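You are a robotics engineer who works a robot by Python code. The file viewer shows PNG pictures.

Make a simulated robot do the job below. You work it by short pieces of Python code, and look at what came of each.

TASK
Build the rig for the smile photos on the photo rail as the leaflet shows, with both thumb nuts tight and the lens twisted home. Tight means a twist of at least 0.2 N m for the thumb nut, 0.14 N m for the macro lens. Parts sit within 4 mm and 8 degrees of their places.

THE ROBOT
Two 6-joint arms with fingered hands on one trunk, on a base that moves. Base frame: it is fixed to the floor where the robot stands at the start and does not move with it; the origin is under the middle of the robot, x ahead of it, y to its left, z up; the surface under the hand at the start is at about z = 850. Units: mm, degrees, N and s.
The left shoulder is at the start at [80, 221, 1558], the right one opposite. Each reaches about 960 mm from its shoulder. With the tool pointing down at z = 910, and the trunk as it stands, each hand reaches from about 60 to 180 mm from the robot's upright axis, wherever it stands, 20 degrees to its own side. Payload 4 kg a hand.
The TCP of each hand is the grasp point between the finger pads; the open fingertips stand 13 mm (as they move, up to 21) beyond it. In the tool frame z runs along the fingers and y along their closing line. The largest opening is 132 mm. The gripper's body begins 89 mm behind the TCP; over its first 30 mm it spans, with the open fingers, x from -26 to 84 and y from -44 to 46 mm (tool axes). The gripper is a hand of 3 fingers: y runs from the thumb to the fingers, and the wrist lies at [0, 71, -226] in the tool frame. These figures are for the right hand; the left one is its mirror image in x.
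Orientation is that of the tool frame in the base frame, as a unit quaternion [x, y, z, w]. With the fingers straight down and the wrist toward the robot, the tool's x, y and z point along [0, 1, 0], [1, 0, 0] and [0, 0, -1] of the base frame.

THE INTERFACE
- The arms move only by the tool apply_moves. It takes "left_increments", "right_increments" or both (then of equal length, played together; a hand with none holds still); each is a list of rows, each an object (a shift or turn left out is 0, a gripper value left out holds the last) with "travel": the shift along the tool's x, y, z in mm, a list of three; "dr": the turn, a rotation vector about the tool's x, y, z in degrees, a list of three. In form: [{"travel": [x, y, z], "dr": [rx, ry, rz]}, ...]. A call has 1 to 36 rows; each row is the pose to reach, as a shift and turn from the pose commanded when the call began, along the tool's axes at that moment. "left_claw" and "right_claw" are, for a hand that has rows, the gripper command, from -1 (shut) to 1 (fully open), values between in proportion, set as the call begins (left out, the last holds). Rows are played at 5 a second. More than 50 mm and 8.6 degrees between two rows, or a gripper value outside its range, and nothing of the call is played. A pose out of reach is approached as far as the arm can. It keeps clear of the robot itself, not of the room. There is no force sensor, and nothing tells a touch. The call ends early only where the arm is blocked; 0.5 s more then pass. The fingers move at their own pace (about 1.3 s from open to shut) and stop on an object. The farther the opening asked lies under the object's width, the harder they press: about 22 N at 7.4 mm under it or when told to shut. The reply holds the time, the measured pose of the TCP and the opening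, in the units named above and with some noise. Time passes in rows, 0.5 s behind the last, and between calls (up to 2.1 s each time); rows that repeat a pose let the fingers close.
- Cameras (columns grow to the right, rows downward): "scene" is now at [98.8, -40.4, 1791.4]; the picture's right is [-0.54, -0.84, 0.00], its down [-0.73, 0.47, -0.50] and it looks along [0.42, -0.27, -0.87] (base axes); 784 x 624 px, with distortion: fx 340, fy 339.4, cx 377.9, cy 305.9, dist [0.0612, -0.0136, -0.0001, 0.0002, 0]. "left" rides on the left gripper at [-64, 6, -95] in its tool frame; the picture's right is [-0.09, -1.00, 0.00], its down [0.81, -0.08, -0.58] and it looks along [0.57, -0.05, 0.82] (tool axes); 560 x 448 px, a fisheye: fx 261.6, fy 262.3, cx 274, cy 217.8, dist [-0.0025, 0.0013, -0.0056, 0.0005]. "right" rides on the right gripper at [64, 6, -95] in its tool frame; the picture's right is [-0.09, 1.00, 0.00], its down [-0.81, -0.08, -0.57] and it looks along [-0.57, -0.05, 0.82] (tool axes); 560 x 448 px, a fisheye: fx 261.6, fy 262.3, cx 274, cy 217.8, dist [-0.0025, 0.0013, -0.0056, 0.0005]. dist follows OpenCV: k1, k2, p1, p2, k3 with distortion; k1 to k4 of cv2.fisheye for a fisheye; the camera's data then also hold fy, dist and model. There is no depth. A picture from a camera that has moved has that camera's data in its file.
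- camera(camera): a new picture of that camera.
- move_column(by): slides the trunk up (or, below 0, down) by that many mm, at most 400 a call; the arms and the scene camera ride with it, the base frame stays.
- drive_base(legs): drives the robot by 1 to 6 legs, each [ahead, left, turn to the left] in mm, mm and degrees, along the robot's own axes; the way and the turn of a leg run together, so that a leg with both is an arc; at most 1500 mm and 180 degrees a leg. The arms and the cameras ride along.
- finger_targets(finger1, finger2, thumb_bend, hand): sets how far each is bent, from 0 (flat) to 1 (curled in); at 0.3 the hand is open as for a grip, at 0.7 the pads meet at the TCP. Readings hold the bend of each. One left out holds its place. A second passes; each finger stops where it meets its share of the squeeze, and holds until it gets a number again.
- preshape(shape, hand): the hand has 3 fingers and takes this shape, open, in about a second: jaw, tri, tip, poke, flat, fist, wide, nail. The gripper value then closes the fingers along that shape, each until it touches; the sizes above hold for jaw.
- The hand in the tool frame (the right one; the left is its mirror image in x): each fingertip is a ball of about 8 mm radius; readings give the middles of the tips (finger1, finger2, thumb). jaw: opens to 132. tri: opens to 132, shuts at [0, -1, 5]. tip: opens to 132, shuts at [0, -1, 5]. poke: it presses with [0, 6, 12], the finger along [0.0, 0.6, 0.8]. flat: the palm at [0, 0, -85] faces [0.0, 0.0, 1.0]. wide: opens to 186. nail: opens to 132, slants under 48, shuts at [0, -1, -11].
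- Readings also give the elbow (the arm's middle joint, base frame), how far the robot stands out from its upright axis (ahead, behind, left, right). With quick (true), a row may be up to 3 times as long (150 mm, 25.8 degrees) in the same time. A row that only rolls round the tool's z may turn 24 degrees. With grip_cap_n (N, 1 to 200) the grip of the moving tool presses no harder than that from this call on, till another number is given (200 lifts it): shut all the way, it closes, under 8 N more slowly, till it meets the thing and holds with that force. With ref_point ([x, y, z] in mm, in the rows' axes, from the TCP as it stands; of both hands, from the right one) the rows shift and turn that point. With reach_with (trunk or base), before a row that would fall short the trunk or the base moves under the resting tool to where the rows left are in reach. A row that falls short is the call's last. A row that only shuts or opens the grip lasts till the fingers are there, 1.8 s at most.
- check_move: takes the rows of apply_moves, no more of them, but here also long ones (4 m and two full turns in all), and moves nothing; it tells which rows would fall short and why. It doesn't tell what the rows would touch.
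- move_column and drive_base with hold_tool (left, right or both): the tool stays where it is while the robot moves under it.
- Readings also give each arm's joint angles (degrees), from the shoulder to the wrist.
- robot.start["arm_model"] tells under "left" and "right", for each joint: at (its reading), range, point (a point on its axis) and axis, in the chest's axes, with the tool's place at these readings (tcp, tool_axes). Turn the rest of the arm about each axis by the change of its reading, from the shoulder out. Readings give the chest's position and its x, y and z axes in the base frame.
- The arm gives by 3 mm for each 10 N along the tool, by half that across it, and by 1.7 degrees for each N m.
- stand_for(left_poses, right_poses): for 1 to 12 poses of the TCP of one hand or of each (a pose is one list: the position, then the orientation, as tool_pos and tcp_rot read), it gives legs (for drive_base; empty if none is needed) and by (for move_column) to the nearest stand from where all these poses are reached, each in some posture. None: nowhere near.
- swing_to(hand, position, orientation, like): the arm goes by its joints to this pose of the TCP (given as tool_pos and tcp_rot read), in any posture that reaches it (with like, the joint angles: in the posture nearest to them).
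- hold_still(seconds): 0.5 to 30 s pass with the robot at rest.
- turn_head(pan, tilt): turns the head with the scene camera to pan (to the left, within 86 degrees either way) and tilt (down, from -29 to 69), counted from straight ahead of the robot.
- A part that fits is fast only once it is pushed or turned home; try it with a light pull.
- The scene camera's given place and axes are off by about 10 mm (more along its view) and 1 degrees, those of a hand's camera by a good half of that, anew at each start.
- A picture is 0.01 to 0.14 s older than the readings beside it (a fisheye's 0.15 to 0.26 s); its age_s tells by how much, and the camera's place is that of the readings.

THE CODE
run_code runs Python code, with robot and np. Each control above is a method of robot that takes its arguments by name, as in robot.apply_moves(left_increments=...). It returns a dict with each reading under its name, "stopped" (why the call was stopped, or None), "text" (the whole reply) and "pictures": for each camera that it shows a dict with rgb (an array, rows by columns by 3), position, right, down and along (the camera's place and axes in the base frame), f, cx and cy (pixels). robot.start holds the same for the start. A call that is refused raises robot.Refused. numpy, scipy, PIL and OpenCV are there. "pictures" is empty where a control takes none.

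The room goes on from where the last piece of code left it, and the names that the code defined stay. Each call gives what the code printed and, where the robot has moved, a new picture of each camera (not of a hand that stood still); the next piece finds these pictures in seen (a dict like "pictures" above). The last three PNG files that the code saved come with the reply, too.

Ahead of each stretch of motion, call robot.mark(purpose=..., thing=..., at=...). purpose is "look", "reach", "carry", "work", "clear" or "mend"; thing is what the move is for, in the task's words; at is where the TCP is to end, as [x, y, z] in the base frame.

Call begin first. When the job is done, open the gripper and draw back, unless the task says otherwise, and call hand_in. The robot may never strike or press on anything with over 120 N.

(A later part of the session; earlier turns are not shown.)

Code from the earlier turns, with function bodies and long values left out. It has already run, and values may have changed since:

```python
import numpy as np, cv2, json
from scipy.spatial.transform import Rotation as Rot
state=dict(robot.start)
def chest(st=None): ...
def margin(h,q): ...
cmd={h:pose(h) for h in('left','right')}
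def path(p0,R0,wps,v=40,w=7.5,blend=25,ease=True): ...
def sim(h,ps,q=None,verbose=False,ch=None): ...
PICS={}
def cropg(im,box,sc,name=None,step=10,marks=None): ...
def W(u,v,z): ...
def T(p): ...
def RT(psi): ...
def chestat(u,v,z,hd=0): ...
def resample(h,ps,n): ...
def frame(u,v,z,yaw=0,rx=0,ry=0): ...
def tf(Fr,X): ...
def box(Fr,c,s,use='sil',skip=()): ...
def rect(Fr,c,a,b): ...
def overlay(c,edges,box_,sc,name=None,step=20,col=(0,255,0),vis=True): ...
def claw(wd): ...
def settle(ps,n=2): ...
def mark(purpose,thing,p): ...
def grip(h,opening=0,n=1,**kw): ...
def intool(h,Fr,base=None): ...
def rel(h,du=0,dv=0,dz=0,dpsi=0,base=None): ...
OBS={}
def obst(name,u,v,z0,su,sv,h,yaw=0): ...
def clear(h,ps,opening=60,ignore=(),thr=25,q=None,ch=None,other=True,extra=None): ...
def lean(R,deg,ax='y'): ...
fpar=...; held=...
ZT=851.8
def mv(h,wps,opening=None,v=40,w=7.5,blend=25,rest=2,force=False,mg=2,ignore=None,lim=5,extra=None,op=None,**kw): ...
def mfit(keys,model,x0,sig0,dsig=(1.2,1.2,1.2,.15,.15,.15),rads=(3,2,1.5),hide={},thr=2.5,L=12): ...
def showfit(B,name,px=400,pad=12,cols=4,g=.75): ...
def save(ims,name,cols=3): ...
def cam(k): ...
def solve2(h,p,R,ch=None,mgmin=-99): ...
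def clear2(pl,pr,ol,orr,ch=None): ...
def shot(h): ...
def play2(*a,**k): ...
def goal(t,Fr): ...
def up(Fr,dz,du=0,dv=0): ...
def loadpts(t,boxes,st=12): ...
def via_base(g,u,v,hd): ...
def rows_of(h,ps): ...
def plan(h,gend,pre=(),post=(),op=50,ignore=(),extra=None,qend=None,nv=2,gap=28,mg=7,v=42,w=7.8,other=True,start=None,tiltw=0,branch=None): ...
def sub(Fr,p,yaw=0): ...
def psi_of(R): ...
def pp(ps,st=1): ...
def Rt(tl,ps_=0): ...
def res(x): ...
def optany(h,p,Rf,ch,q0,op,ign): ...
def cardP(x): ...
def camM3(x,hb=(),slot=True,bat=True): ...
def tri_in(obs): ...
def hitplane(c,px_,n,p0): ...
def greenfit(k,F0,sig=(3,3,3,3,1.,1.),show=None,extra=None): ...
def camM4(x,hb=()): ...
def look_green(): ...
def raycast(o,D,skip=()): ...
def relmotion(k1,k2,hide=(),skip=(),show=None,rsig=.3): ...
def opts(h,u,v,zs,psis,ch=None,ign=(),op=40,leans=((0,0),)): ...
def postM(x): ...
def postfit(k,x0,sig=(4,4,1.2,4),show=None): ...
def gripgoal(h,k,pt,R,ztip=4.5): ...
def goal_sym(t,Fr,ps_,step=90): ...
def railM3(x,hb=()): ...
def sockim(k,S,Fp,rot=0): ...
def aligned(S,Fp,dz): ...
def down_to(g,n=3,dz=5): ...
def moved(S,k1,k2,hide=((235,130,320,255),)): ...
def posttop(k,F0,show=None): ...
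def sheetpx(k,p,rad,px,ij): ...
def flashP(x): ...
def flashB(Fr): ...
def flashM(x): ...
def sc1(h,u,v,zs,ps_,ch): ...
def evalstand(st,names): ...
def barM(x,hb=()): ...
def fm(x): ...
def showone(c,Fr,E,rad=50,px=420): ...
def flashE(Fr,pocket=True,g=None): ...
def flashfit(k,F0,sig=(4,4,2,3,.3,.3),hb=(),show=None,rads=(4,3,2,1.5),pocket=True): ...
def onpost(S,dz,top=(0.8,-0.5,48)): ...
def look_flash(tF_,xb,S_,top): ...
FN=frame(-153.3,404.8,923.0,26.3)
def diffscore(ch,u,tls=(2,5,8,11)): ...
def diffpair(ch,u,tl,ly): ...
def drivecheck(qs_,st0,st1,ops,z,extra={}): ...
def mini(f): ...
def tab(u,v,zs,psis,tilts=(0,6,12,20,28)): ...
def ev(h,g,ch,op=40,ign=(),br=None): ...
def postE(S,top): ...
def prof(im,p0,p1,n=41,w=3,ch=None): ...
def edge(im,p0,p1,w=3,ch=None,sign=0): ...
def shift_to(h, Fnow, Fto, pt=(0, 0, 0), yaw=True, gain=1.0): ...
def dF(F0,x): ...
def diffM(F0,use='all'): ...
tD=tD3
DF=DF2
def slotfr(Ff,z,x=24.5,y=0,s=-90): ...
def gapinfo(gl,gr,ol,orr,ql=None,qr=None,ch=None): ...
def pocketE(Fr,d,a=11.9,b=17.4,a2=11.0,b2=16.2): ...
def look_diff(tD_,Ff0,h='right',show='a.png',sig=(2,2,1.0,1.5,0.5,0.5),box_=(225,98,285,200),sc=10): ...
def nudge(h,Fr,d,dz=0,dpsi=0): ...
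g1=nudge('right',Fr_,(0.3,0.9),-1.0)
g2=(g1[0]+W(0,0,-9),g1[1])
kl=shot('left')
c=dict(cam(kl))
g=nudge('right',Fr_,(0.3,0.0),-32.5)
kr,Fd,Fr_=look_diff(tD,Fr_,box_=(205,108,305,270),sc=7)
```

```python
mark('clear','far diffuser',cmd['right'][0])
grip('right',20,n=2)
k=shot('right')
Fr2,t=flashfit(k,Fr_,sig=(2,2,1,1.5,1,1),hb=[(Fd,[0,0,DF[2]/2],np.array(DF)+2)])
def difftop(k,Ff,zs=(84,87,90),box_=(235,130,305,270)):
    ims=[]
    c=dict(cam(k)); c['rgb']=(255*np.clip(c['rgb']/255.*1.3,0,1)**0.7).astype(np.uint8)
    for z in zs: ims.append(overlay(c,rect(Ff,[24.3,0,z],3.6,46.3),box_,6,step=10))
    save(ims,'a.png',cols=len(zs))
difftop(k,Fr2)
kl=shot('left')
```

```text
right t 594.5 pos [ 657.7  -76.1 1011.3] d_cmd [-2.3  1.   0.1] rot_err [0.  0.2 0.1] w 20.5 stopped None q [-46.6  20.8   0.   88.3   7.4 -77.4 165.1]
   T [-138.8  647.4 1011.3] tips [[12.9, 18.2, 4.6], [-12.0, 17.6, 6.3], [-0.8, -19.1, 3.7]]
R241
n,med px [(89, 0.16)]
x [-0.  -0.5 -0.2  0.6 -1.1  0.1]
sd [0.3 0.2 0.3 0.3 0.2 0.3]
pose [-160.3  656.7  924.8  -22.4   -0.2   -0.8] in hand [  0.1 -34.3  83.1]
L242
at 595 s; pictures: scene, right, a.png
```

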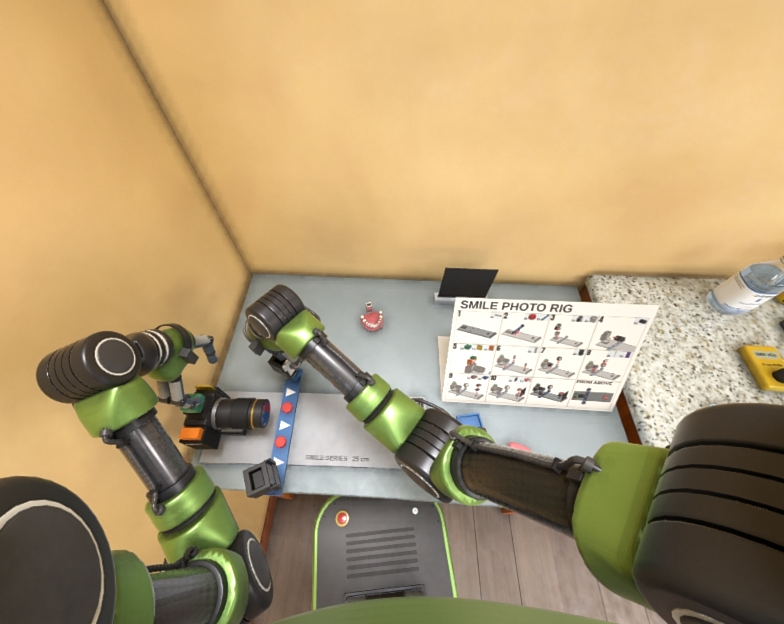

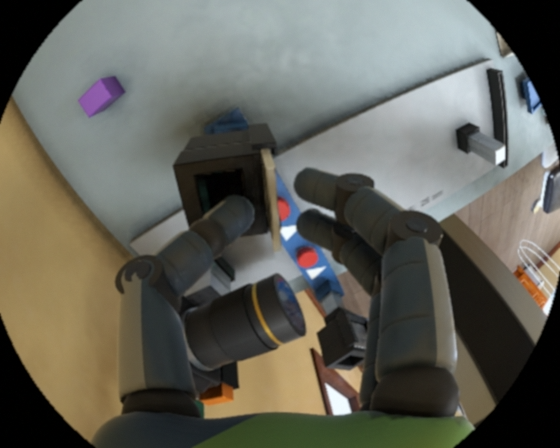

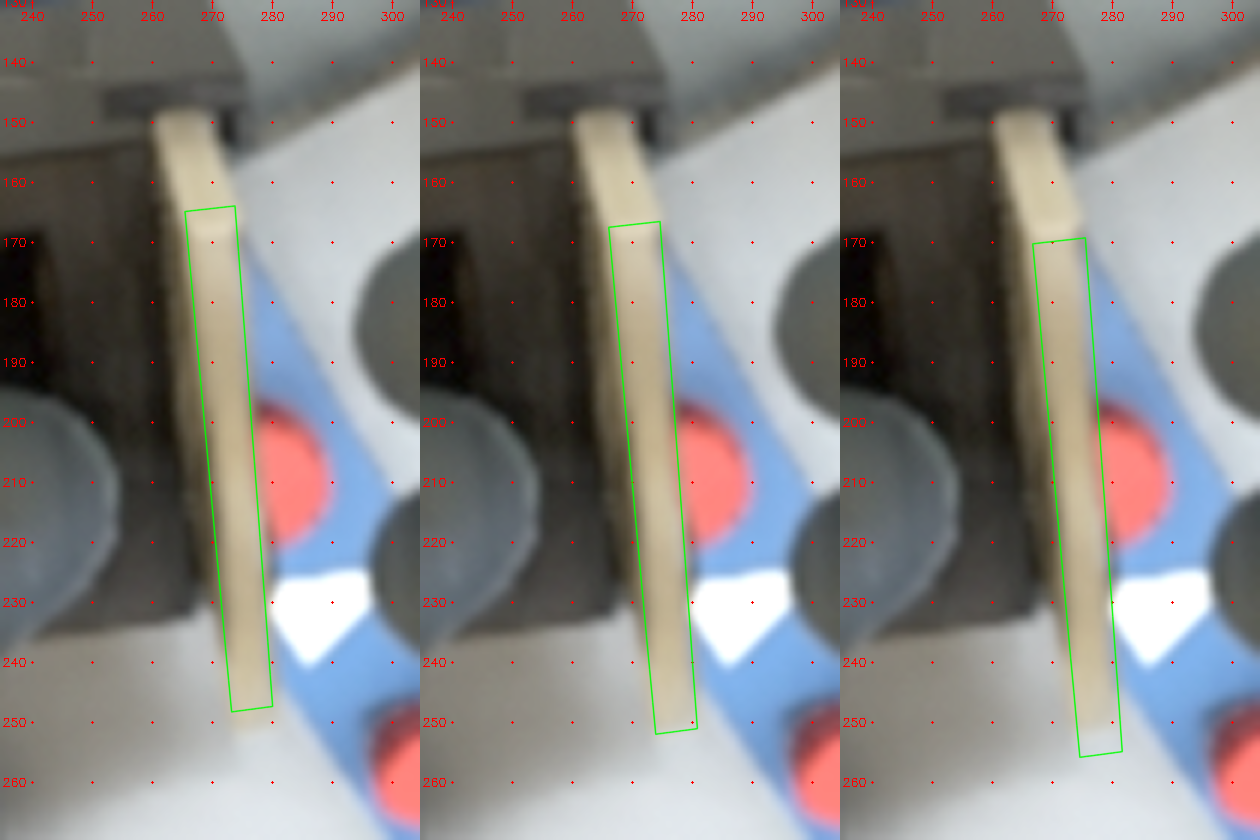

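```python
FFar=frame(-160.3,656.3,923.2,-22.9)
u_,v_,_=T(tf(FFar,np.array([3.7,0,0]))); obst('flashF',u_,v_,941,52,53,52,-22.9)
u_,v_,_=T(tf(FFar,np.array([24.3,0,0]))); obst('diffF',u_,v_,945,4,46.5,65.5,-22.9)
print(fpar(OBS['diff2'][0]))
for t in (9,11,13,15):
    print(t,[ev('right',(W(558.4,894.5,z),Rt(t,0)),chest(),20,('diff2','rack')) for z in (920,946,955)])
gD2=(W(558.4,894.5,946),Rt(12,0))
qe=[q for q in solve2('right',*gD2) if q[5]<0][0]
post=[(W(520,890,1105),Rt(13,-112)),(W(548,894,1045),Rt(11,-92)),(W(556,897,990),Rt(10,-58)),(W(558,896,958),Rt(12,-20))]
prr=plan('right',gD2,pre=[rel('right',dz=30,du=3)],post=post,op=20,qend=qe,other=False,hint=[W(100,740,1130),W(300,840,1150)],gap=34)
m=clear('right',prr,20,thr=35,other=False); print([int(margin('right',q)) for q in sim('right',prr)[1]])
RP=lean(RT(91.2),-7,'x'); gP=(W(-245,764,920),RP)
pll=plan('left',gP,post=[up(gP,30)],op=55,other=False,gap=24)
m=clear('left',pll,(66,52),thr=35,other=False)
```

```text
[558.4 893.3 886.5   0.    0.    0. ]
9 ['--', '--', "m11 e99 j4=21 j6=-103 j7=-22 {'wallB/arm': 30}"]
11 ['--', 'm11 e99 j4=26 j6=-103 j7=-23 {}', 'm8 e99 j4=30 j6=-106 j7=-23 {}']
13 ['m13 e99 j4=15 j6=-93 j7=-21 {}', 'm10 e99 j4=33 j6=-104 j7=-23 {}', 'm7 e99 j4=36 j6=-107 j7=-24 {}']
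15 ['m16 e99 j4=28 j6=-98 j7=-23 {}', 'm9 e99 j4=38 j6=-105 j7=-24 {}', 'm7 e99 j4=41 j6=-107 j7=-24 {}']
plan 5s 34 [(-137, 650, 1025), (-43, 685, 1079), (67, 723, 1127), (175, 775, 1163), (292, 819, 1162), (408, 860, 1134), (521, 890, 1101), (549, 894, 1038), (554, 896, 1000), (557, 897, 976), (558, 896, 957), (558, 895, 946)]
right rows 34 margin 1.4 err 0.0 near {('flashF', 'fin'): (17, 0), ('diffF', 'fin'): (9, 0), ('leaflet', 'fin'): (32, 10), ('diff2', 'fin'): (13, 33)} qend [  31.   48.    0.   30.  -11. -104.  -24.]
[7, 8, 11, 14, 17, 17, 14, 12, 10, 8, 7, 7, 7, 7, 7, 8, 9, 9, 10, 7, 5, 3, 2, 1, 1, 1, 2, 3, 4, 6, 7, 8, 10, 10]
plan 2s 13 [(-265, 568, 1099), (-255, 620, 1073), (-247, 675, 1030), (-245, 734, 977), (-245, 764, 920)]
left rows 13 margin 8.7 err 0.0 near {('wallL', 'arm'): (24, 11), ('wallL', 'hand'): (29, 0), ('trigger', 'fin'): (25, 1), ('purple1', 'fin'): (22, 12)} qend [  10.   21.    0.   72.   32. -102.   77.]
at 595 s; pictures: none, as the robot has not moved
```

```python
post=[(W(520,890,1105),Rt(13,-118)),(W(546,894,1045),Rt(12,-104)),(W(556,897,992),Rt(12,-80)),(W(559,898,960),Rt(13,-44)),(W(559,896,949),Rt(13,-12))]
gD2=(W(558.4,894.5,945),Rt(12,0))
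prr=plan('right',gD2,pre=[rel('right',dz=30,du=3)],post=post,op=20,qend=qe,other=False,hint=[W(100,740,1130),W(300,840,1150)],gap=34)
m=clear('right',prr,20,thr=35,other=False); print([int(margin('right',q)) for q in sim('right',prr)[1]])
prr=settle(prr,2) if len(prr)<=34 else prr
n=len(prr); print(n)
pl_=[cmd['left']]*5+resample('left',pll,18); pl_=pl_+[pl_[-1]]*(n-len(pl_))
clear2(pl_,prr,66,20)
t=play2(pl_,prr,check=True,pad=True)
```

```text
plan 3s 35 [(-137, 650, 1025), (-44, 689, 1074), (64, 730, 1121), (172, 777, 1162), (290, 817, 1163), (405, 857, 1136), (518, 890, 1102), (550, 895, 1024), (557, 897, 984), (558, 898, 965), (559, 897, 953), (559, 895, 946)]
right rows 35 margin 5.7 err 0.0 near {('flashF', 'fin'): (17, 0), ('diffF', 'fin'): (9, 0), ('leaflet', 'fin'): (33, 10), ('diff2', 'fin'): (12, 34)} qend [  31.   48.    0.   30.  -11. -104.  -23.]
[7, 8, 11, 14, 17, 19, 16, 13, 10, 8, 7, 7, 7, 8, 9, 10, 11, 12, 14, 12, 11, 9, 8, 7, 6, 5, 5, 6, 7, 7, 8, 8, 9, 10, 10]
35
arm gap 55 at 0
L [7.4 0. ] R [5.7 0. ] 35
every row is in reach
left fingertips at the last pose, as now bent (base frame): [[824.0, 24.0, 920.0], [801.0, 31.0, 920.0], [788.0, -51.0, 911.0]]
right fingertips at the last pose, as now bent (base frame): [[688.0, -809.0, 943.0], [680.0, -832.0, 942.0], [650.0, -809.0, 936.0]]
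at 595 s; pictures: scene
```

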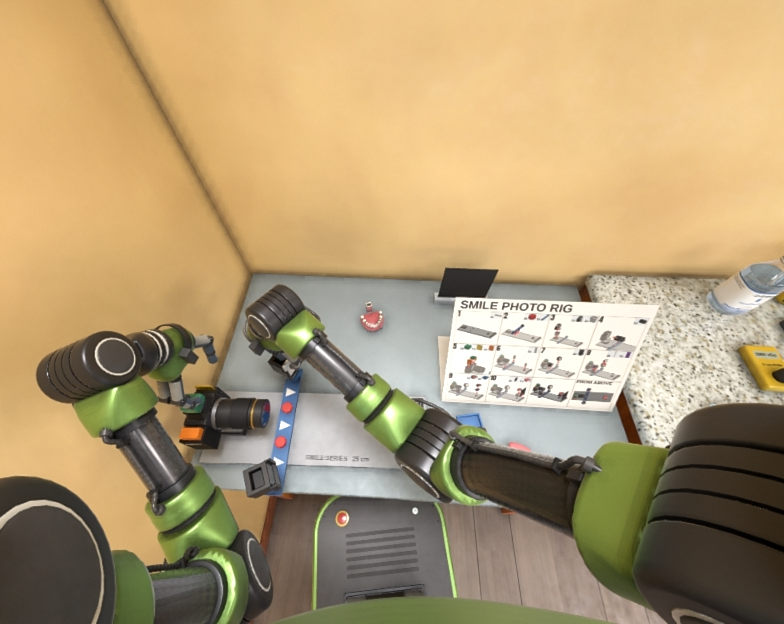

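```python
pr_=[rel('right',dz=9),rel('right',dz=27,du=1,dv=1)]+prr[1:]
print(len(pr_),[T(p).round(0).tolist() for p,_ in pr_[:4]])
m=clear('right',pr_,20,thr=20,other=False)
pl_=[cmd['left']]*6+resample('left',pll,18); pl_=pl_+[pl_[-1]]*(len(pr_)-len(pl_))
mark('reach','purple block and second diffuser',W(-245,764,884))
r=play2(pl_,pr_,cl=claw(52),pad=True)
kl=shot('left')
PB=[31.2,21.2,34.5]
F0=frame(-245,764,ZT,1.2)
def blockM(F0,use='all'):
    def m(x):
        Fr=dF(F0,x); s=[x[6],x[7],x[8]]
        return box(Fr,[0,0,s[2]/2],s,use),[]
    return m
x,B=mfit([kl],blockM(F0,'sil'),[0,0,0,0,0,0]+PB,(4,4,1,4,0.3,0.3,0.3,0.3,0.3),dsig=(),rads=(7,5,3,2,1.5),L=6)
showfit(B,'a.png',500); FP=dF(F0,x); print(fpar(FP))
```

```text
36 [[-139.0, 650.0, 1020.0], [-138.0, 651.0, 1038.0], [-117.0, 659.0, 1048.0], [-81.0, 675.0, 1060.0]]
right rows 36 margin 5.7 err 0.0 near {('flashF', 'fin'): (12, 0), ('diffF', 'fin'): (8, 0), ('diff2', 'fin'): (12, 35)} qend [  31.   48.    0.   30.  -11. -104.  -23.]
left t 603.1 pos [799.9 -11.5 918.7] d_cmd [-2.3  1.4 -1.3] rot_err [ 0.2 -0.   0.1] w 51.3 stopped None q [  10.3   20.3    0.    73.5   32.2 -102.3   77.4]
right t 603.1 pos [ 666.9 -814.4  943.9] d_cmd [-1.3  1.3 -1.1] rot_err [ 0. -0. -0.] w 20.6 stopped None q [  31.5   44.8    0.    37.1  -11.2 -107.5  -24.1]
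L243
n,med px [(68, 0.12)]
x [-0.8  0.1  1.  -0.4  0.  -0.1 31.5 21.4 34.6]
sd [0.1 0.3 0.7 0.3 0.3 0.2 0.2 0.2 0.3]
[-245.8  764.1  852.8    0.8    0.    -0.1]
at 603 s; pictures: scene, right, left, a.png
```

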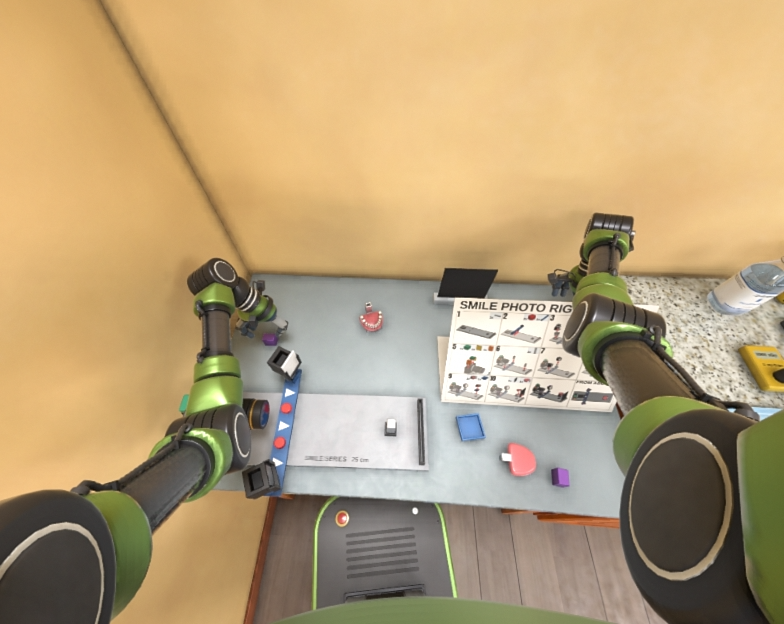

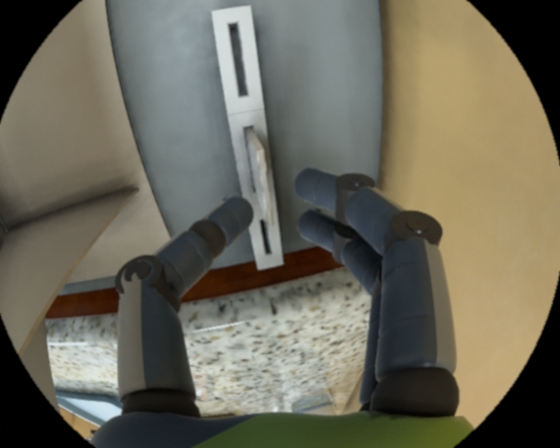

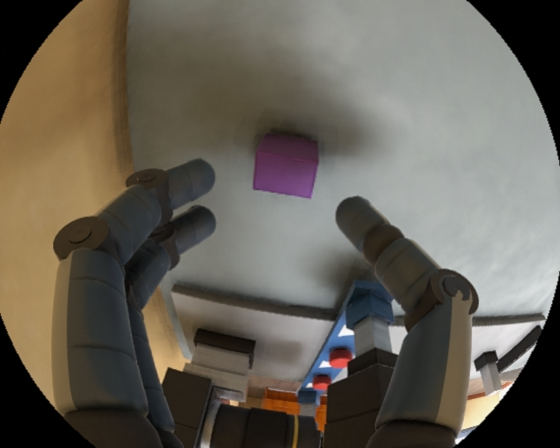

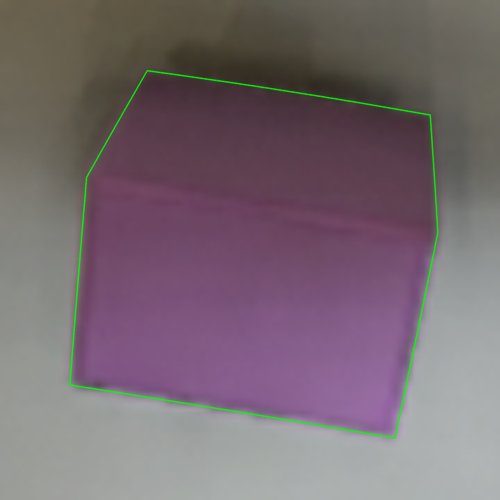

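```python
kr=shot('right')
F0=frame(558.4,893.3,855.7,0)
def diffM2(F0):
    def m(x):
        Fr=dF(F0,x); s=[x[6],x[7],x[8]]
        E=box(Fr,[0,0,(s[2]+19)/2],[s[0],s[1],s[2]-19],'all')
        E=[e for e in E if max(T(e[0])[2],T(e[1])[2])>T(Fr[0])[2]+25]
        return E,[]
    return m
a=overlay(cam(kr),diffM2(F0)([0]*6+list(DF))[0],(225,105,295,245),7,step=10)
x,B=mfit([kr],diffM2(F0),[0,0,0,0,0,0]+list(DF),(2,2,1,1,1,0.3,0.01,0.01,0.01),dsig=(),rads=(3,2,1.5),L=6)
FD2=dF(F0,x); print(fpar(FD2), T(tf(FD2,np.array([0,0,65.3]))))
b=overlay(cam(kr),diffM2(F0)(x)[0],(225,105,295,245),7,step=10)
save([cropg(cam(kr)['rgb'],(225,105,295,245),7),a,b],'a.png',cols=3)
```

```text
R244
n,med px [(74, 0.43)]
x [-1.5  0.9 -0.1 -0.9  1.1 -0.1 46.3  3.9 65.3]
sd [0.5 0.3 0.9 0.2 0.3 0.3 0.  0.  0. ]
[556.9 894.2 855.6  -0.9   1.1  -0.1] [556.8 892.9 920.9]
at 603 s; pictures: a.png
```

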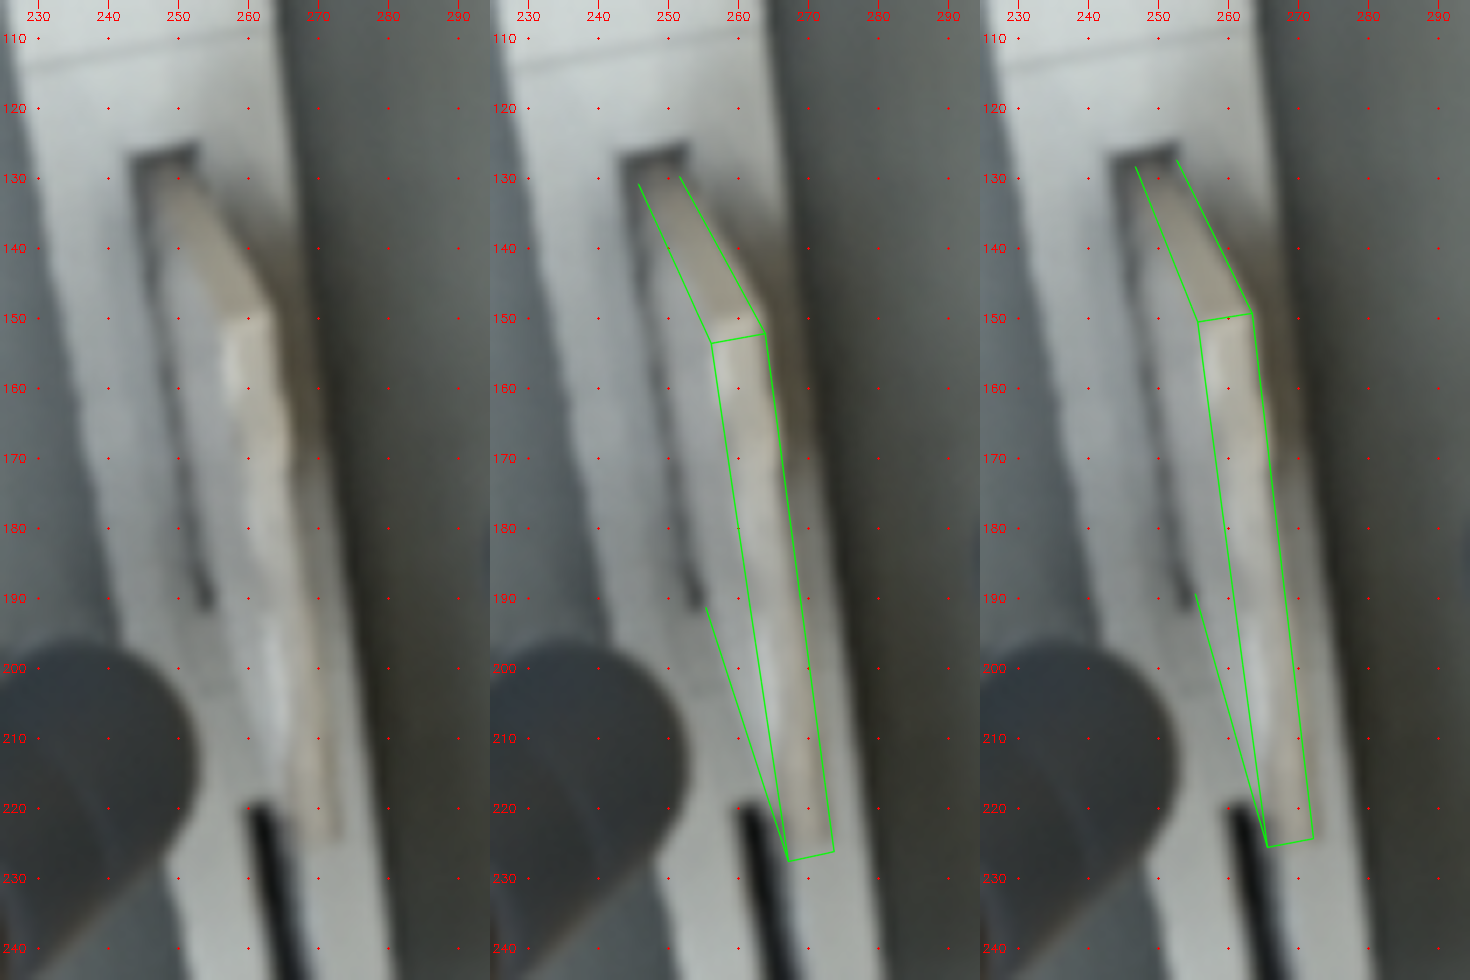

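```python
gr=gripgoal('right',kr,W(556.8,894.0,914.6),Rt(10,-0.5)); 
RP=lean(RT(90.8),-7,'x')
gl=gripgoal('left',kl,tf(FP,np.array([0,0,34.5-7.0]))+RP@np.array([0,0.3,0.6]),RP)
print(T(gr[0]),T(gl[0]),T(cmd['right'][0]),T(cmd['left'][0]))
pl_=path(*cmd['left'],[gl],v=10); pr_=path(*cmd['right'],[gr],v=8)
n=max(len(pl_),len(pr_)); pl_=settle(resample('left',pl_,n),2); pr_=settle(resample('right',pr_,n),2)
t=play2(pl_,pr_,check=True,pad=True)
```

```text
[557.7 894.6 919.8] [-245.3  766.7  884.9] [558.4 894.5 945. ] [-245.  764.  920.]
L [13.5  0. ] R [10.4 45.7] 8
right hand would fall short: row 6, 7 (row 6: the arm is stretched; short by 3.0 mm and 0.0 degrees; the last pose is in reach with the trunk moved by -50.0 mm; with reach_with the robot looks for a place from which the rows are in reach)
left fingertips at the last pose, as now bent (base frame): [[825.0, 17.0, 884.0], [802.0, 24.0, 884.0], [792.0, -45.0, 875.0]]
right fingertips at the last pose, as now bent (base frame): [[688.0, -809.0, 917.0], [680.0, -831.0, 916.0], [650.0, -808.0, 912.0]]
at 603 s; pictures: scene
```

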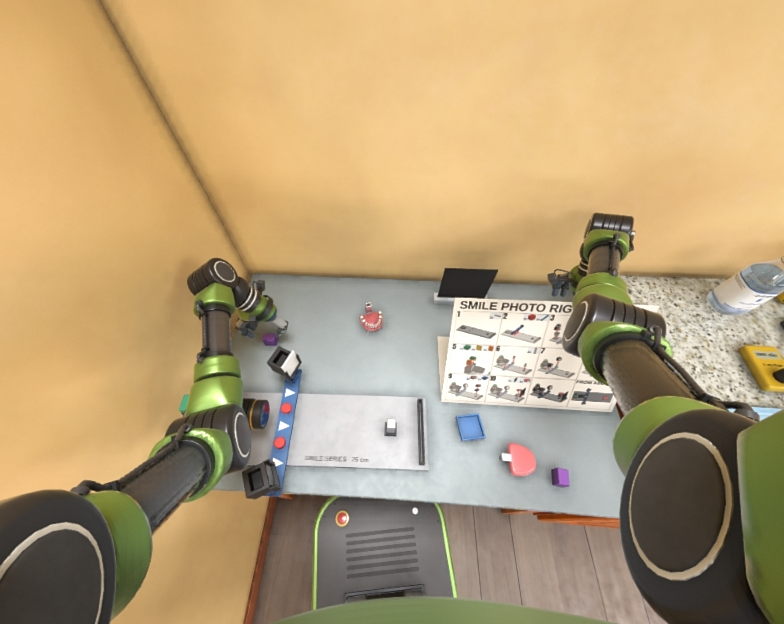

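```python
gr=gripgoal('right',kr,W(556.8,894.0,914.8),Rt(12,-0.5)); 
pl_=path(*cmd['left'],[gl],v=10); pr_=path(*cmd['right'],[gr],v=8)
n=max(len(pl_),len(pr_)); pl_=settle(resample('left',pl_,n),2); pr_=settle(resample('right',pr_,n),2)
t=robot.check_move(left_increments=rows_of('left',pl_),right_increments=rows_of('right',pr_))['text']; print(t)
```

```text
every row is in reach
left fingertips at the last pose, as now bent (base frame): [[825.0, 17.0, 884.0], [802.0, 24.0, 884.0], [792.0, -45.0, 875.0]]
right fingertips at the last pose, as now bent (base frame): [[688.0, -809.0, 918.0], [680.0, -831.0, 917.0], [650.0, -808.0, 911.0]]
at 603 s; pictures: scene
```

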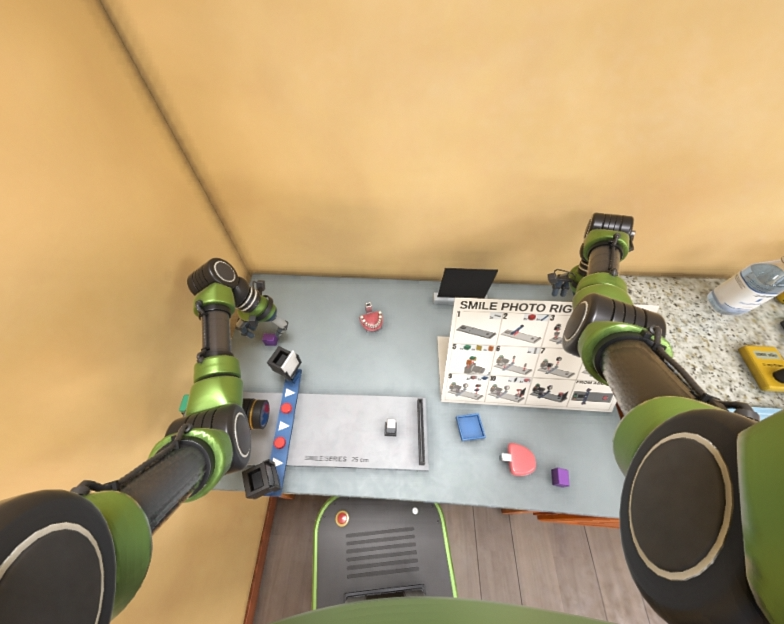

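```python
r=play2(pl_,pr_,pad=True)
kl=shot('left'); kr=shot('right')
F0=FP
x,B=mfit([kl],blockM(F0,'sil'),[0,0,0,0,0,0]+PB,(3,3,1,2,0.3,0.3,0.3,0.3,0.3),dsig=(),rads=(7,5,3,2,1.5),L=6)
FP=dF(F0,x); PB=list(x[6:9]); tP=intool('left',FP,PICS[kl]['base']); print(fpar(FP),'top in tool',tP[0]+tP[1]@[0,0,PB[2]], state['left_fingertips'])
F0=FD2
x,B2=mfit([kr],diffM2(F0),[0,0,0,0,0,0]+list(DF),(2,2,1,1,1,0.3,0.01,0.01,0.01),dsig=(),rads=(4,3,2,1.5),L=6)
FD2=dF(F0,x); t2=intool('right',FD2,PICS[kr]['base']); print(fpar(FD2),'top in tool',t2[0]+t2[1]@[0,0,DF[2]], state['right_fingertips'])
showfit(B,'a.png',450); showfit(B2,'b.png',600)
```

```text
left t 604.7 pos [803.9 -13.4 884.3] d_cmd [-1.   0.1 -0.6] rot_err [ 0.1  0.  -0.1] w 51.3 stopped None q [ 10.   21.5   0.   65.9  31.5 -97.2  73.8]
right t 604.7 pos [ 665.4 -815.2  917.4] d_cmd [-3.  -0.2 -2.6] rot_err [-0.1  0.2 -0.1] w 20.6 stopped None q [ 31.6  48.5   0.   25.4 -10.6 -99.9 -22.2]
L245
R246
n,med px [(98, 0.1)]
x [ 0.3  1.3  0.1 -0.4 -0.1  0.  31.3 21.3 34.4]
sd [0.1 0.3 0.6 0.3 0.3 0.2 0.2 0.2 0.3]
[-245.5  765.4  853.     0.4   -0.1   -0.1] top in tool [-0.5  1.4 -2.7] [[-11.7, 33.8, 4.7], [12.0, 33.2, 5.0], [0.4, -34.8, 4.7]]
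n,med px [(89, 0.48)]
x [ 2.2 -1.1 -1.3 -0.1  0.   0.1 46.3  3.9 65.3]
sd [0.5 0.3 0.7 0.2 0.3 0.3 0.  0.  0. ]
[559.1 893.1 854.3  -1.    1.2  -0. ] top in tool [-0.1  1.1 -1.7] [[12.9, 18.2, 4.6], [-12.0, 17.6, 6.3], [-0.8, -19.1, 3.7]]
at 605 s; pictures: scene, right, left, a.png, b.png
```

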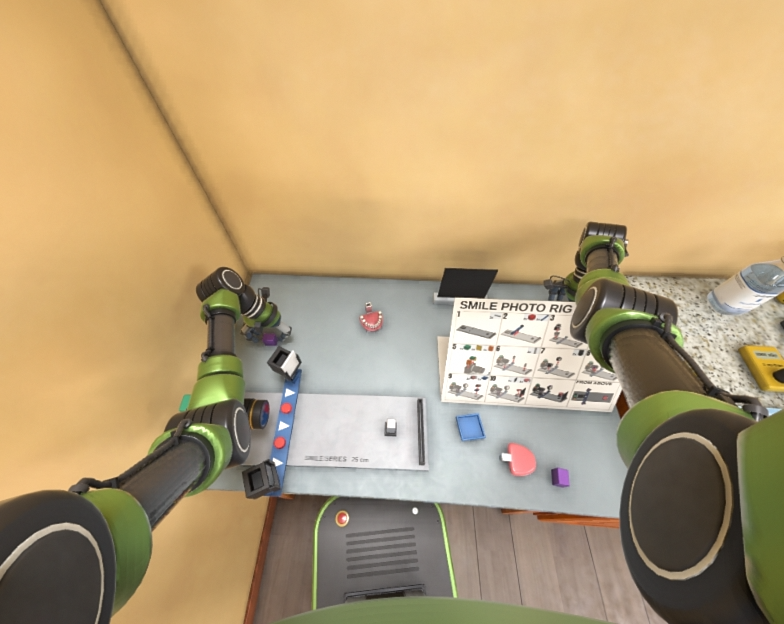

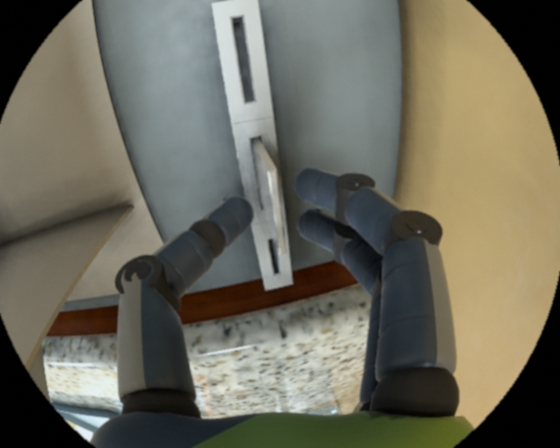

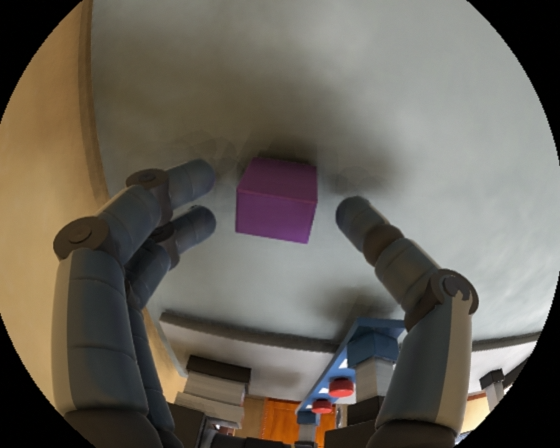

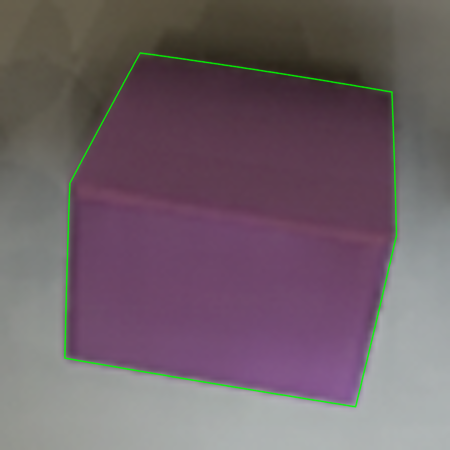

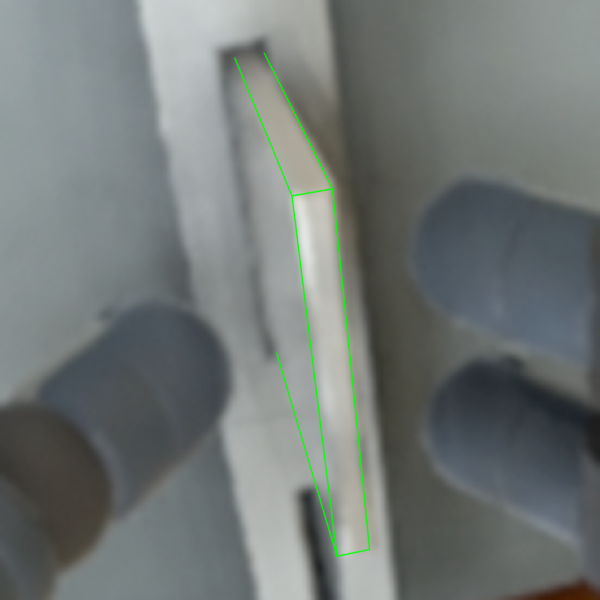

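```python
r=play2([cmd['left']]*3,[cmd['right']]*3,cl=-1,cr=-1,pad=True,grip_cap_n=11)
print(state['left_fingertips'],state['right_fingertips'])
kl=shot('left'); kr=shot('right')
F0=FP
x,B=mfit([kl],blockM(F0,'sil'),[0,0,0,0,0,0]+PB,(2,2,1,2,2,2,0.01,0.01,0.01),dsig=(),rads=(5,3,2,1.5),L=6)
FP=dF(F0,x); tP=intool('left',FP,PICS[kl]['base']); print(fpar(FP),'top in tool',tP[0]+tP[1]@[0,0,PB[2]])
F0=FD2
x,B2=mfit([kr],diffM2(F0),[0,0,0,0,0,0]+list(DF),(2,2,1,1,1,0.3,0.01,0.01,0.01),dsig=(),rads=(4,3,2,1.5),L=6)
FD2=dF(F0,x); t2=intool('right',FD2,PICS[kr]['base']); print(fpar(FD2),'top in tool',t2[0]+t2[1]@[0,0,DF[2]])
showfit(B,'a.png',450); showfit(B2,'b.png',600)
```

```text
left t 606.5 pos [803.9 -13.4 884.3] d_cmd [-1.   0.1 -0.6] rot_err [ 0.1  0.  -0.1] w 28.5 stopped None q [ 10.1  21.5   0.   65.9  31.5 -97.2  73.8]
right t 606.5 pos [ 665.4 -815.1  917.4] d_cmd [-3.  -0.1 -2.6] rot_err [0.1 0.2 0.1] w 1.6 stopped None q [  31.6   48.5    0.    25.5  -10.6 -100.   -22.2]
[[-12.2, 22.8, 4.7], [11.6, 23.1, 5.3], [0.7, -20.9, 4.2]] [[12.0, 6.7, 5.0], [-11.7, 6.4, 4.8], [0.0, -9.7, 3.0]]
L247
R248
n,med px [(60, 0.08)]
x [-0.9 -0.2  0.8  0.7 -0.1 -0.3 31.3 21.3 34.4]
sd [0.2 0.2 0.5 0.5 0.6 0.4 0.  0.  0. ]
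[-246.4  765.2  853.8    1.1   -0.1   -0.4] top in tool [-0.3  2.6 -3.4]
n,med px [(38, 0.52)]
x [ 0.5 -0.5  0.5 -0.1  0.7  0.1 46.3  3.9 65.3]
sd [0.6 0.4 0.6 0.2 0.3 0.3 0.  0.  0. ]
[559.6 892.6 854.8  -1.1   1.8   0.1] top in tool [-0.8  0.  -2.4]
at 607 s; pictures: scene, right, left, a.png, b.png
```

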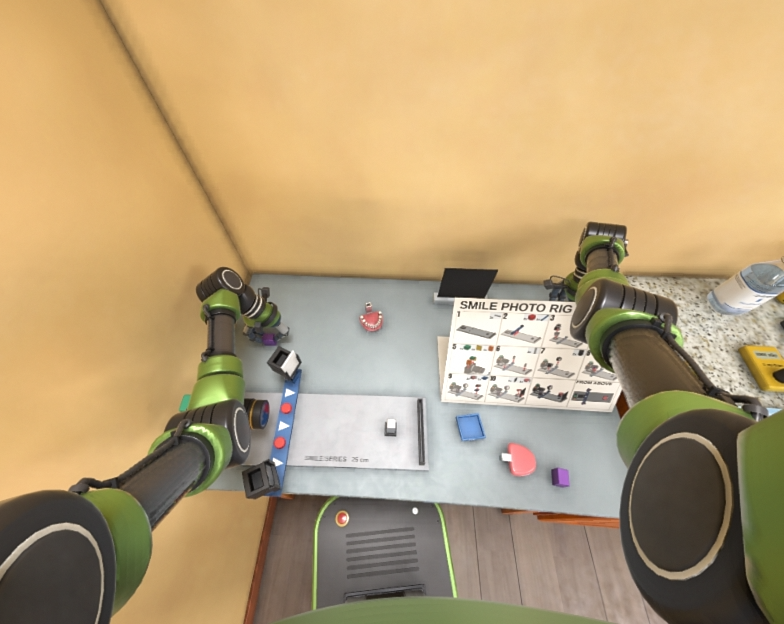

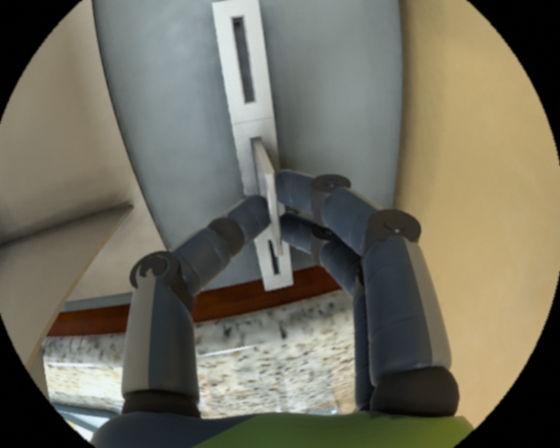

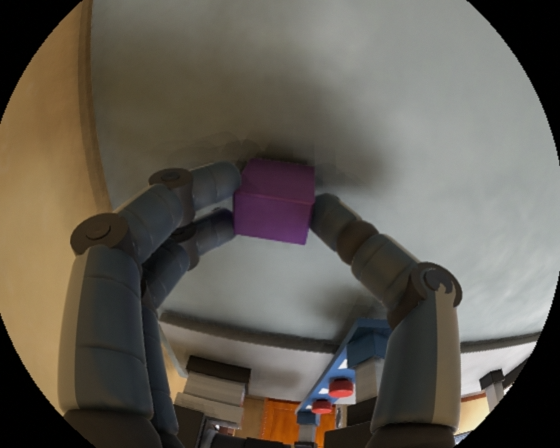

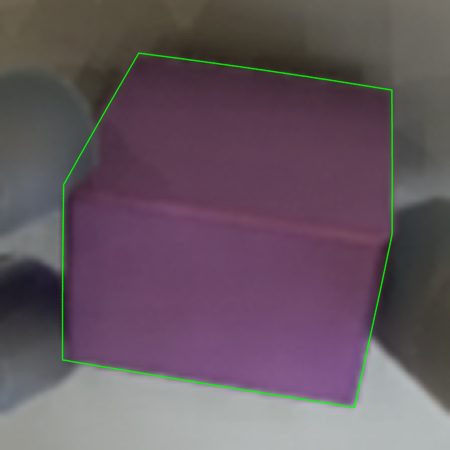

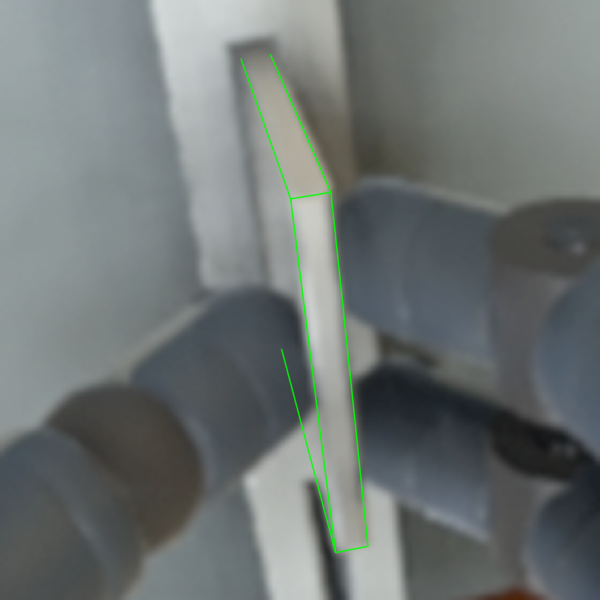

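```python
OBS.pop('diff2',None); OBS.pop('purple1',None)
tD=t2; ldD=loadpts(tD,[([0,0,32.6],[46.7,4.2,65.5])]); ldP=loadpts(tP,[([0,0,17.2],PB)])
def pockfr(Ff,z,s=-90): return sub(Ff,[0.4,0,z],s)
for s in (90,-90):
    g=goal(tP,pockfr(FFar,69.7+10,s)); print(s,T(g[0]),psi_of(g[1]),ev('left',g,chest(),28))
gPH=goal(tP,pockfr(FFar,69.7+11,90))
pll=plan('left',gPH,pre=[rel('left',dz=30)],post=[up(gPH,14,du=-12,dv=14)],op=28,extra=ldP,other=False,gap=22,hint=[W(-225,735,1020)])
m=clear('left',pll,28,extra=ldP,thr=30,other=False)
# right: where it will be needed after the drive
stN=(205,-60,15); chN=chestat(205,-60,1506,15)
gDN=goal(tD,slotfr(FN,69.7+13)); print(T(gDN[0]),psi_of(gDN[1]),ev('right',gDN,chN,3),'|',ev('right',goal(tD,slotfr(FN,22)),chN,3))
gv_=via_base(up(gDN,35),*stN); print(T(gv_[0]),psi_of(gv_[1]),ev('right',gv_,chest(),3))
```

```text
90 [-158.8  658.  1033.6] 156.8 m18 e46 j4=120 j6=-90 j7=153 {'flashF/fin': 25, 'diffF/fin': 15}
-90 [-161.1  654.3 1033.6] -23.2 --
plan 2s 12 [(-245, 767, 897), (-222, 747, 961), (-196, 723, 1019), (-175, 684, 1047)]
left rows 12 margin 14.0 err 0.0 near {('wallL', 'arm'): (24, 0), ('table', 'load'): (15, 0), ('flashF', 'load'): (11, 11), ('diffF', 'fin'): (16, 11), ('diffF', 'load'): (11, 11), ('flashF', 'fin'): (26, 11)} qend [ -0.  -1.   0. 120.  16. -91. 153.]
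[-131.3  416.6 1068.6] -63.1 m24 e71 j4=64 j6=-90 j7=121 {} | m33 e69 j4=55 j6=-81 j7=117 {'flashN/fin': 0}
[-174.6  743.4 1103.6] -69.9 m20 e76 j4=66 j6=-94 j7=123 {}
at 607 s; pictures: none, as the robot has not moved
```

```python
p0=T(cmd['right'][0])
pre=[rel('right',dz=14)+(7,),rel('right',dz=28)+(7,),(W(559,896,951),Rt(13,-14)),(W(559,898,961),Rt(13,-44)),(W(556,897,992),Rt(12,-80)),(W(546,894,1045),Rt(12,-104)),(W(520,890,1105),Rt(13,-118))]
gw=(W(130,735,1135),Rt(12,-106)); print(ev('right',gw,chest(),3))
qe=[q for q in solve2('right',*gw) if q[5]<0 and q[6]>0][0]
psR=plan('right',gw,pre=[w[:2] for w in pre],op=3,extra=ldD,qend=qe,other=False,hint=[W(300,850,1170)],gap=34)
pp(psR[:6])
psR=[rel('right',dz=5),rel('right',dz=14)]+psR[1:] if T(psR[1][0])[2]>940 else psR
m=clear('right',psR,3,extra=ldD,thr=40,other=False)
qs=sim('right',psR)[1]; print([int(margin('right',q)) for q in qs])
for i,(p,R) in enumerate(psR[:7]):
    P=ldD[:,:3]@R.T+p; print(i,T(p),psi_of(R),'load zmin',(P[:,2].min()-2).round(1))
n=len(psR); print(n)
pl_=resample('left',pll,18); pl_=pl_+[pl_[-1]]*(n-len(pl_))
clear2(pl_,psR,28,3)
print(robot.check_move(left_increments=rows_of('left',pl_),right_increments=rows_of('right',psR))['text'])
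```

```text
m17 e47 j4=127 j6=-97 j7=134 {}
plan 2s 28 [(558, 894, 934), (559, 896, 953), (559, 898, 963), (557, 897, 981), (552, 896, 1014), (529, 891, 1085), (428, 867, 1135), (311, 839, 1171), (197, 793, 1164), (130, 735, 1135)]
0 [558. 894. 934.] [ 0.   0.2 -1. ] -0.5
1 [558. 895. 949.] [-0.   0.2 -1. ] -5.0
2 [559. 896. 951.] [-0.   0.2 -1. ] -13.0
3 [559. 896. 953.] [-0.   0.2 -1. ] -20.9
4 [559. 897. 956.] [-0.   0.2 -1. ] -28.8
5 [559. 897. 959.] [-0.   0.2 -1. ] -36.6
right rows 29 margin 4.8 err 0.0 near {('rack', 'fin'): (36, 0), ('table', 'load'): (11, 0), ('rack', 'load'): (-12, 0), ('leaflet', 'load'): (32, 24), ('leaflet', 'fin'): (37, 25)} qend [-11.   7.   0. 128.  29. -98. 134.]
[17, 13, 8, 7, 6, 6, 5, 5, 4, 4, 5, 6, 7, 8, 9, 11, 12, 13, 11, 10, 9, 8, 7, 8, 9, 11, 14, 16, 17]
0 [557.7 894.4 925. ] -0.5 load zmin 861.8
1 [557.7 894.4 934. ] -0.5 load zmin 870.8
2 [558.1 894.9 949. ] -5.0 load zmin 885.5
3 [558.8 895.8 950.8] -13.0 load zmin 886.7
4 [559.  896.4 953.1] -20.9 load zmin 888.5
5 [559.  896.9 955.7] -28.8 load zmin 890.6
6 [558.9 897.4 958.7] -36.6 load zmin 893.2
29
arm gap 187 at 28
every row is in reach
left fingertips at the last pose, as now bent (base frame): [[663.0, -35.0, 1032.0], [647.0, -52.0, 1032.0], [687.0, -73.0, 1027.0]]
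right fingertips at the last pose, as now bent (base frame): [[659.0, -371.0, 1131.0], [640.0, -357.0, 1127.0], [658.0, -351.0, 1132.0]]
at 607 s; pictures: scene
```

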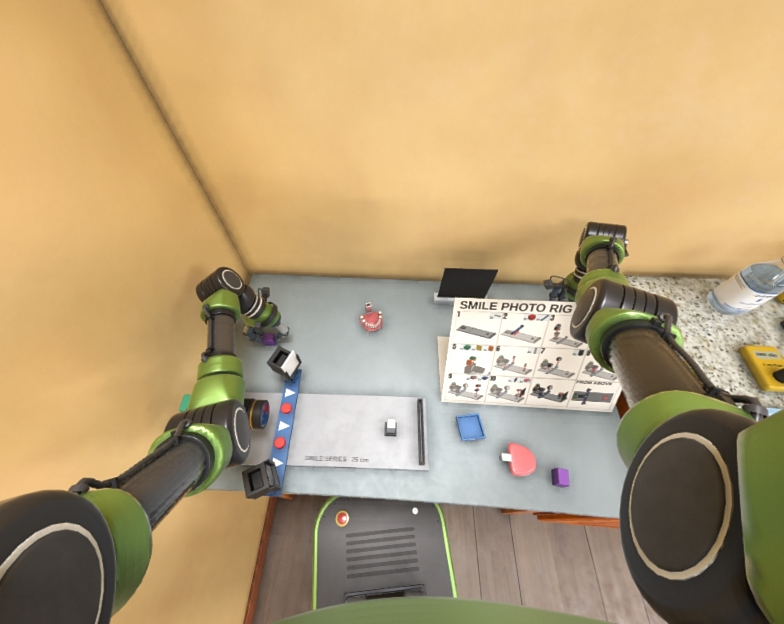

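```python
psR2=[rel('right',dz=5),rel('right',dz=14),rel('right',dz=24)]+psR[2:]
pl_=resample('left',pll,18); pl_=pl_+[pl_[-1]]*(len(psR2)-len(pl_))
mark('carry','purple block to the far flash head; second diffuser out of its rack',gPH[0])
r=play2(pl_,psR2,pad=True)
kl=shot('left'); kr=shot('right')
def look_purple(k,tP_,Ff0,sig=(3,3,1,1.5,0.7,0.7),box_=(205,110,345,260),show='a.png',rads=(4,3,2,1.5)):
    F0=held(k,tP_)
    x,B=mfit([k],blockM(F0,'sil'),[0,0,0,0,0,0]+PB,(1,1,0.5,1.5,1.5,1.5,0.01,0.01,0.01),dsig=(),rads=(3,2,1.5),L=6)
    Fp=dF(F0,x); hb=[(Fp,[0,0,PB[2]/2],np.array(PB)+1.5),(Ff0,[24.3,0,54],np.array([5,47,66.]))]
    Ff,t=flashfit(k,Ff0,sig=sig,hb=hb,rads=rads)
    print('block bottom in flash',(Ff[1].T@(Fp[0]-Ff[0])).round(1),'top',(Ff[1].T@(tf(Fp,np.array([0,0,34.4]))-Ff[0])).round(1),'yaw',round(fpar(Fp)[3]-fpar(Ff)[3],1))
    c=dict(cam(k)); c['rgb']=(255*np.clip(c['rgb']/255.*1.5,0,1)**0.6).astype(np.uint8)
    save([cropg(c['rgb'],box_,6),overlay(c,flashE(Ff)[0]+box(Fp,[0,0,PB[2]/2],PB,'all'),box_,6,step=10)],show,cols=2)
    return Fp,Ff,intool(PICS[k]['h'],Fp,PICS[k]['base'])
Fp,Ff,tP=look_purple(kl,tP,FFar)
```

```text
left t 613.9 pos [ 671.2  -59.9 1034.3] d_cmd [-3.   0.7 -0.3] rot_err [-0.1  0.1 -0.1] w 28.5 stopped None q [ -0.2  -1.4   0.  121.4  16.3 -91.2 153.3]
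right t 613.9 pos [ 654.9 -359.9 1133.7] d_cmd [ 0.4 -1.1 -1.3] rot_err [0.3 0.1 0.2] w 1.2 stopped None q [-10.3   6.    0.  128.7  29.2 -97.8 134.1]
L249
R250
n,med px [(59, 0.14)]
x [ 0.1  0.2  0.4 -0.  -0.1  0.  31.3 21.3 34.4]
sd [0.2 0.1 0.3 0.4 0.5 0.4 0.  0.  0. ]
n,med px [(89, 0.16)]
x [-1.7 -1.4  1.4  0.1 -0.8 -0.6]
sd [0.2 0.4 0.3 0.2 0.3 0.2]
pose [-162.4  655.7  924.6  -22.8   -0.8   -0.6] in hand [ -4.  -13.8 109.4]
block bottom in flash [ 4.  -2.8 79.9] top [  4.2  -3.3 114.3] yaw 89.7
at 614 s; pictures: scene, right, left, a.png
```

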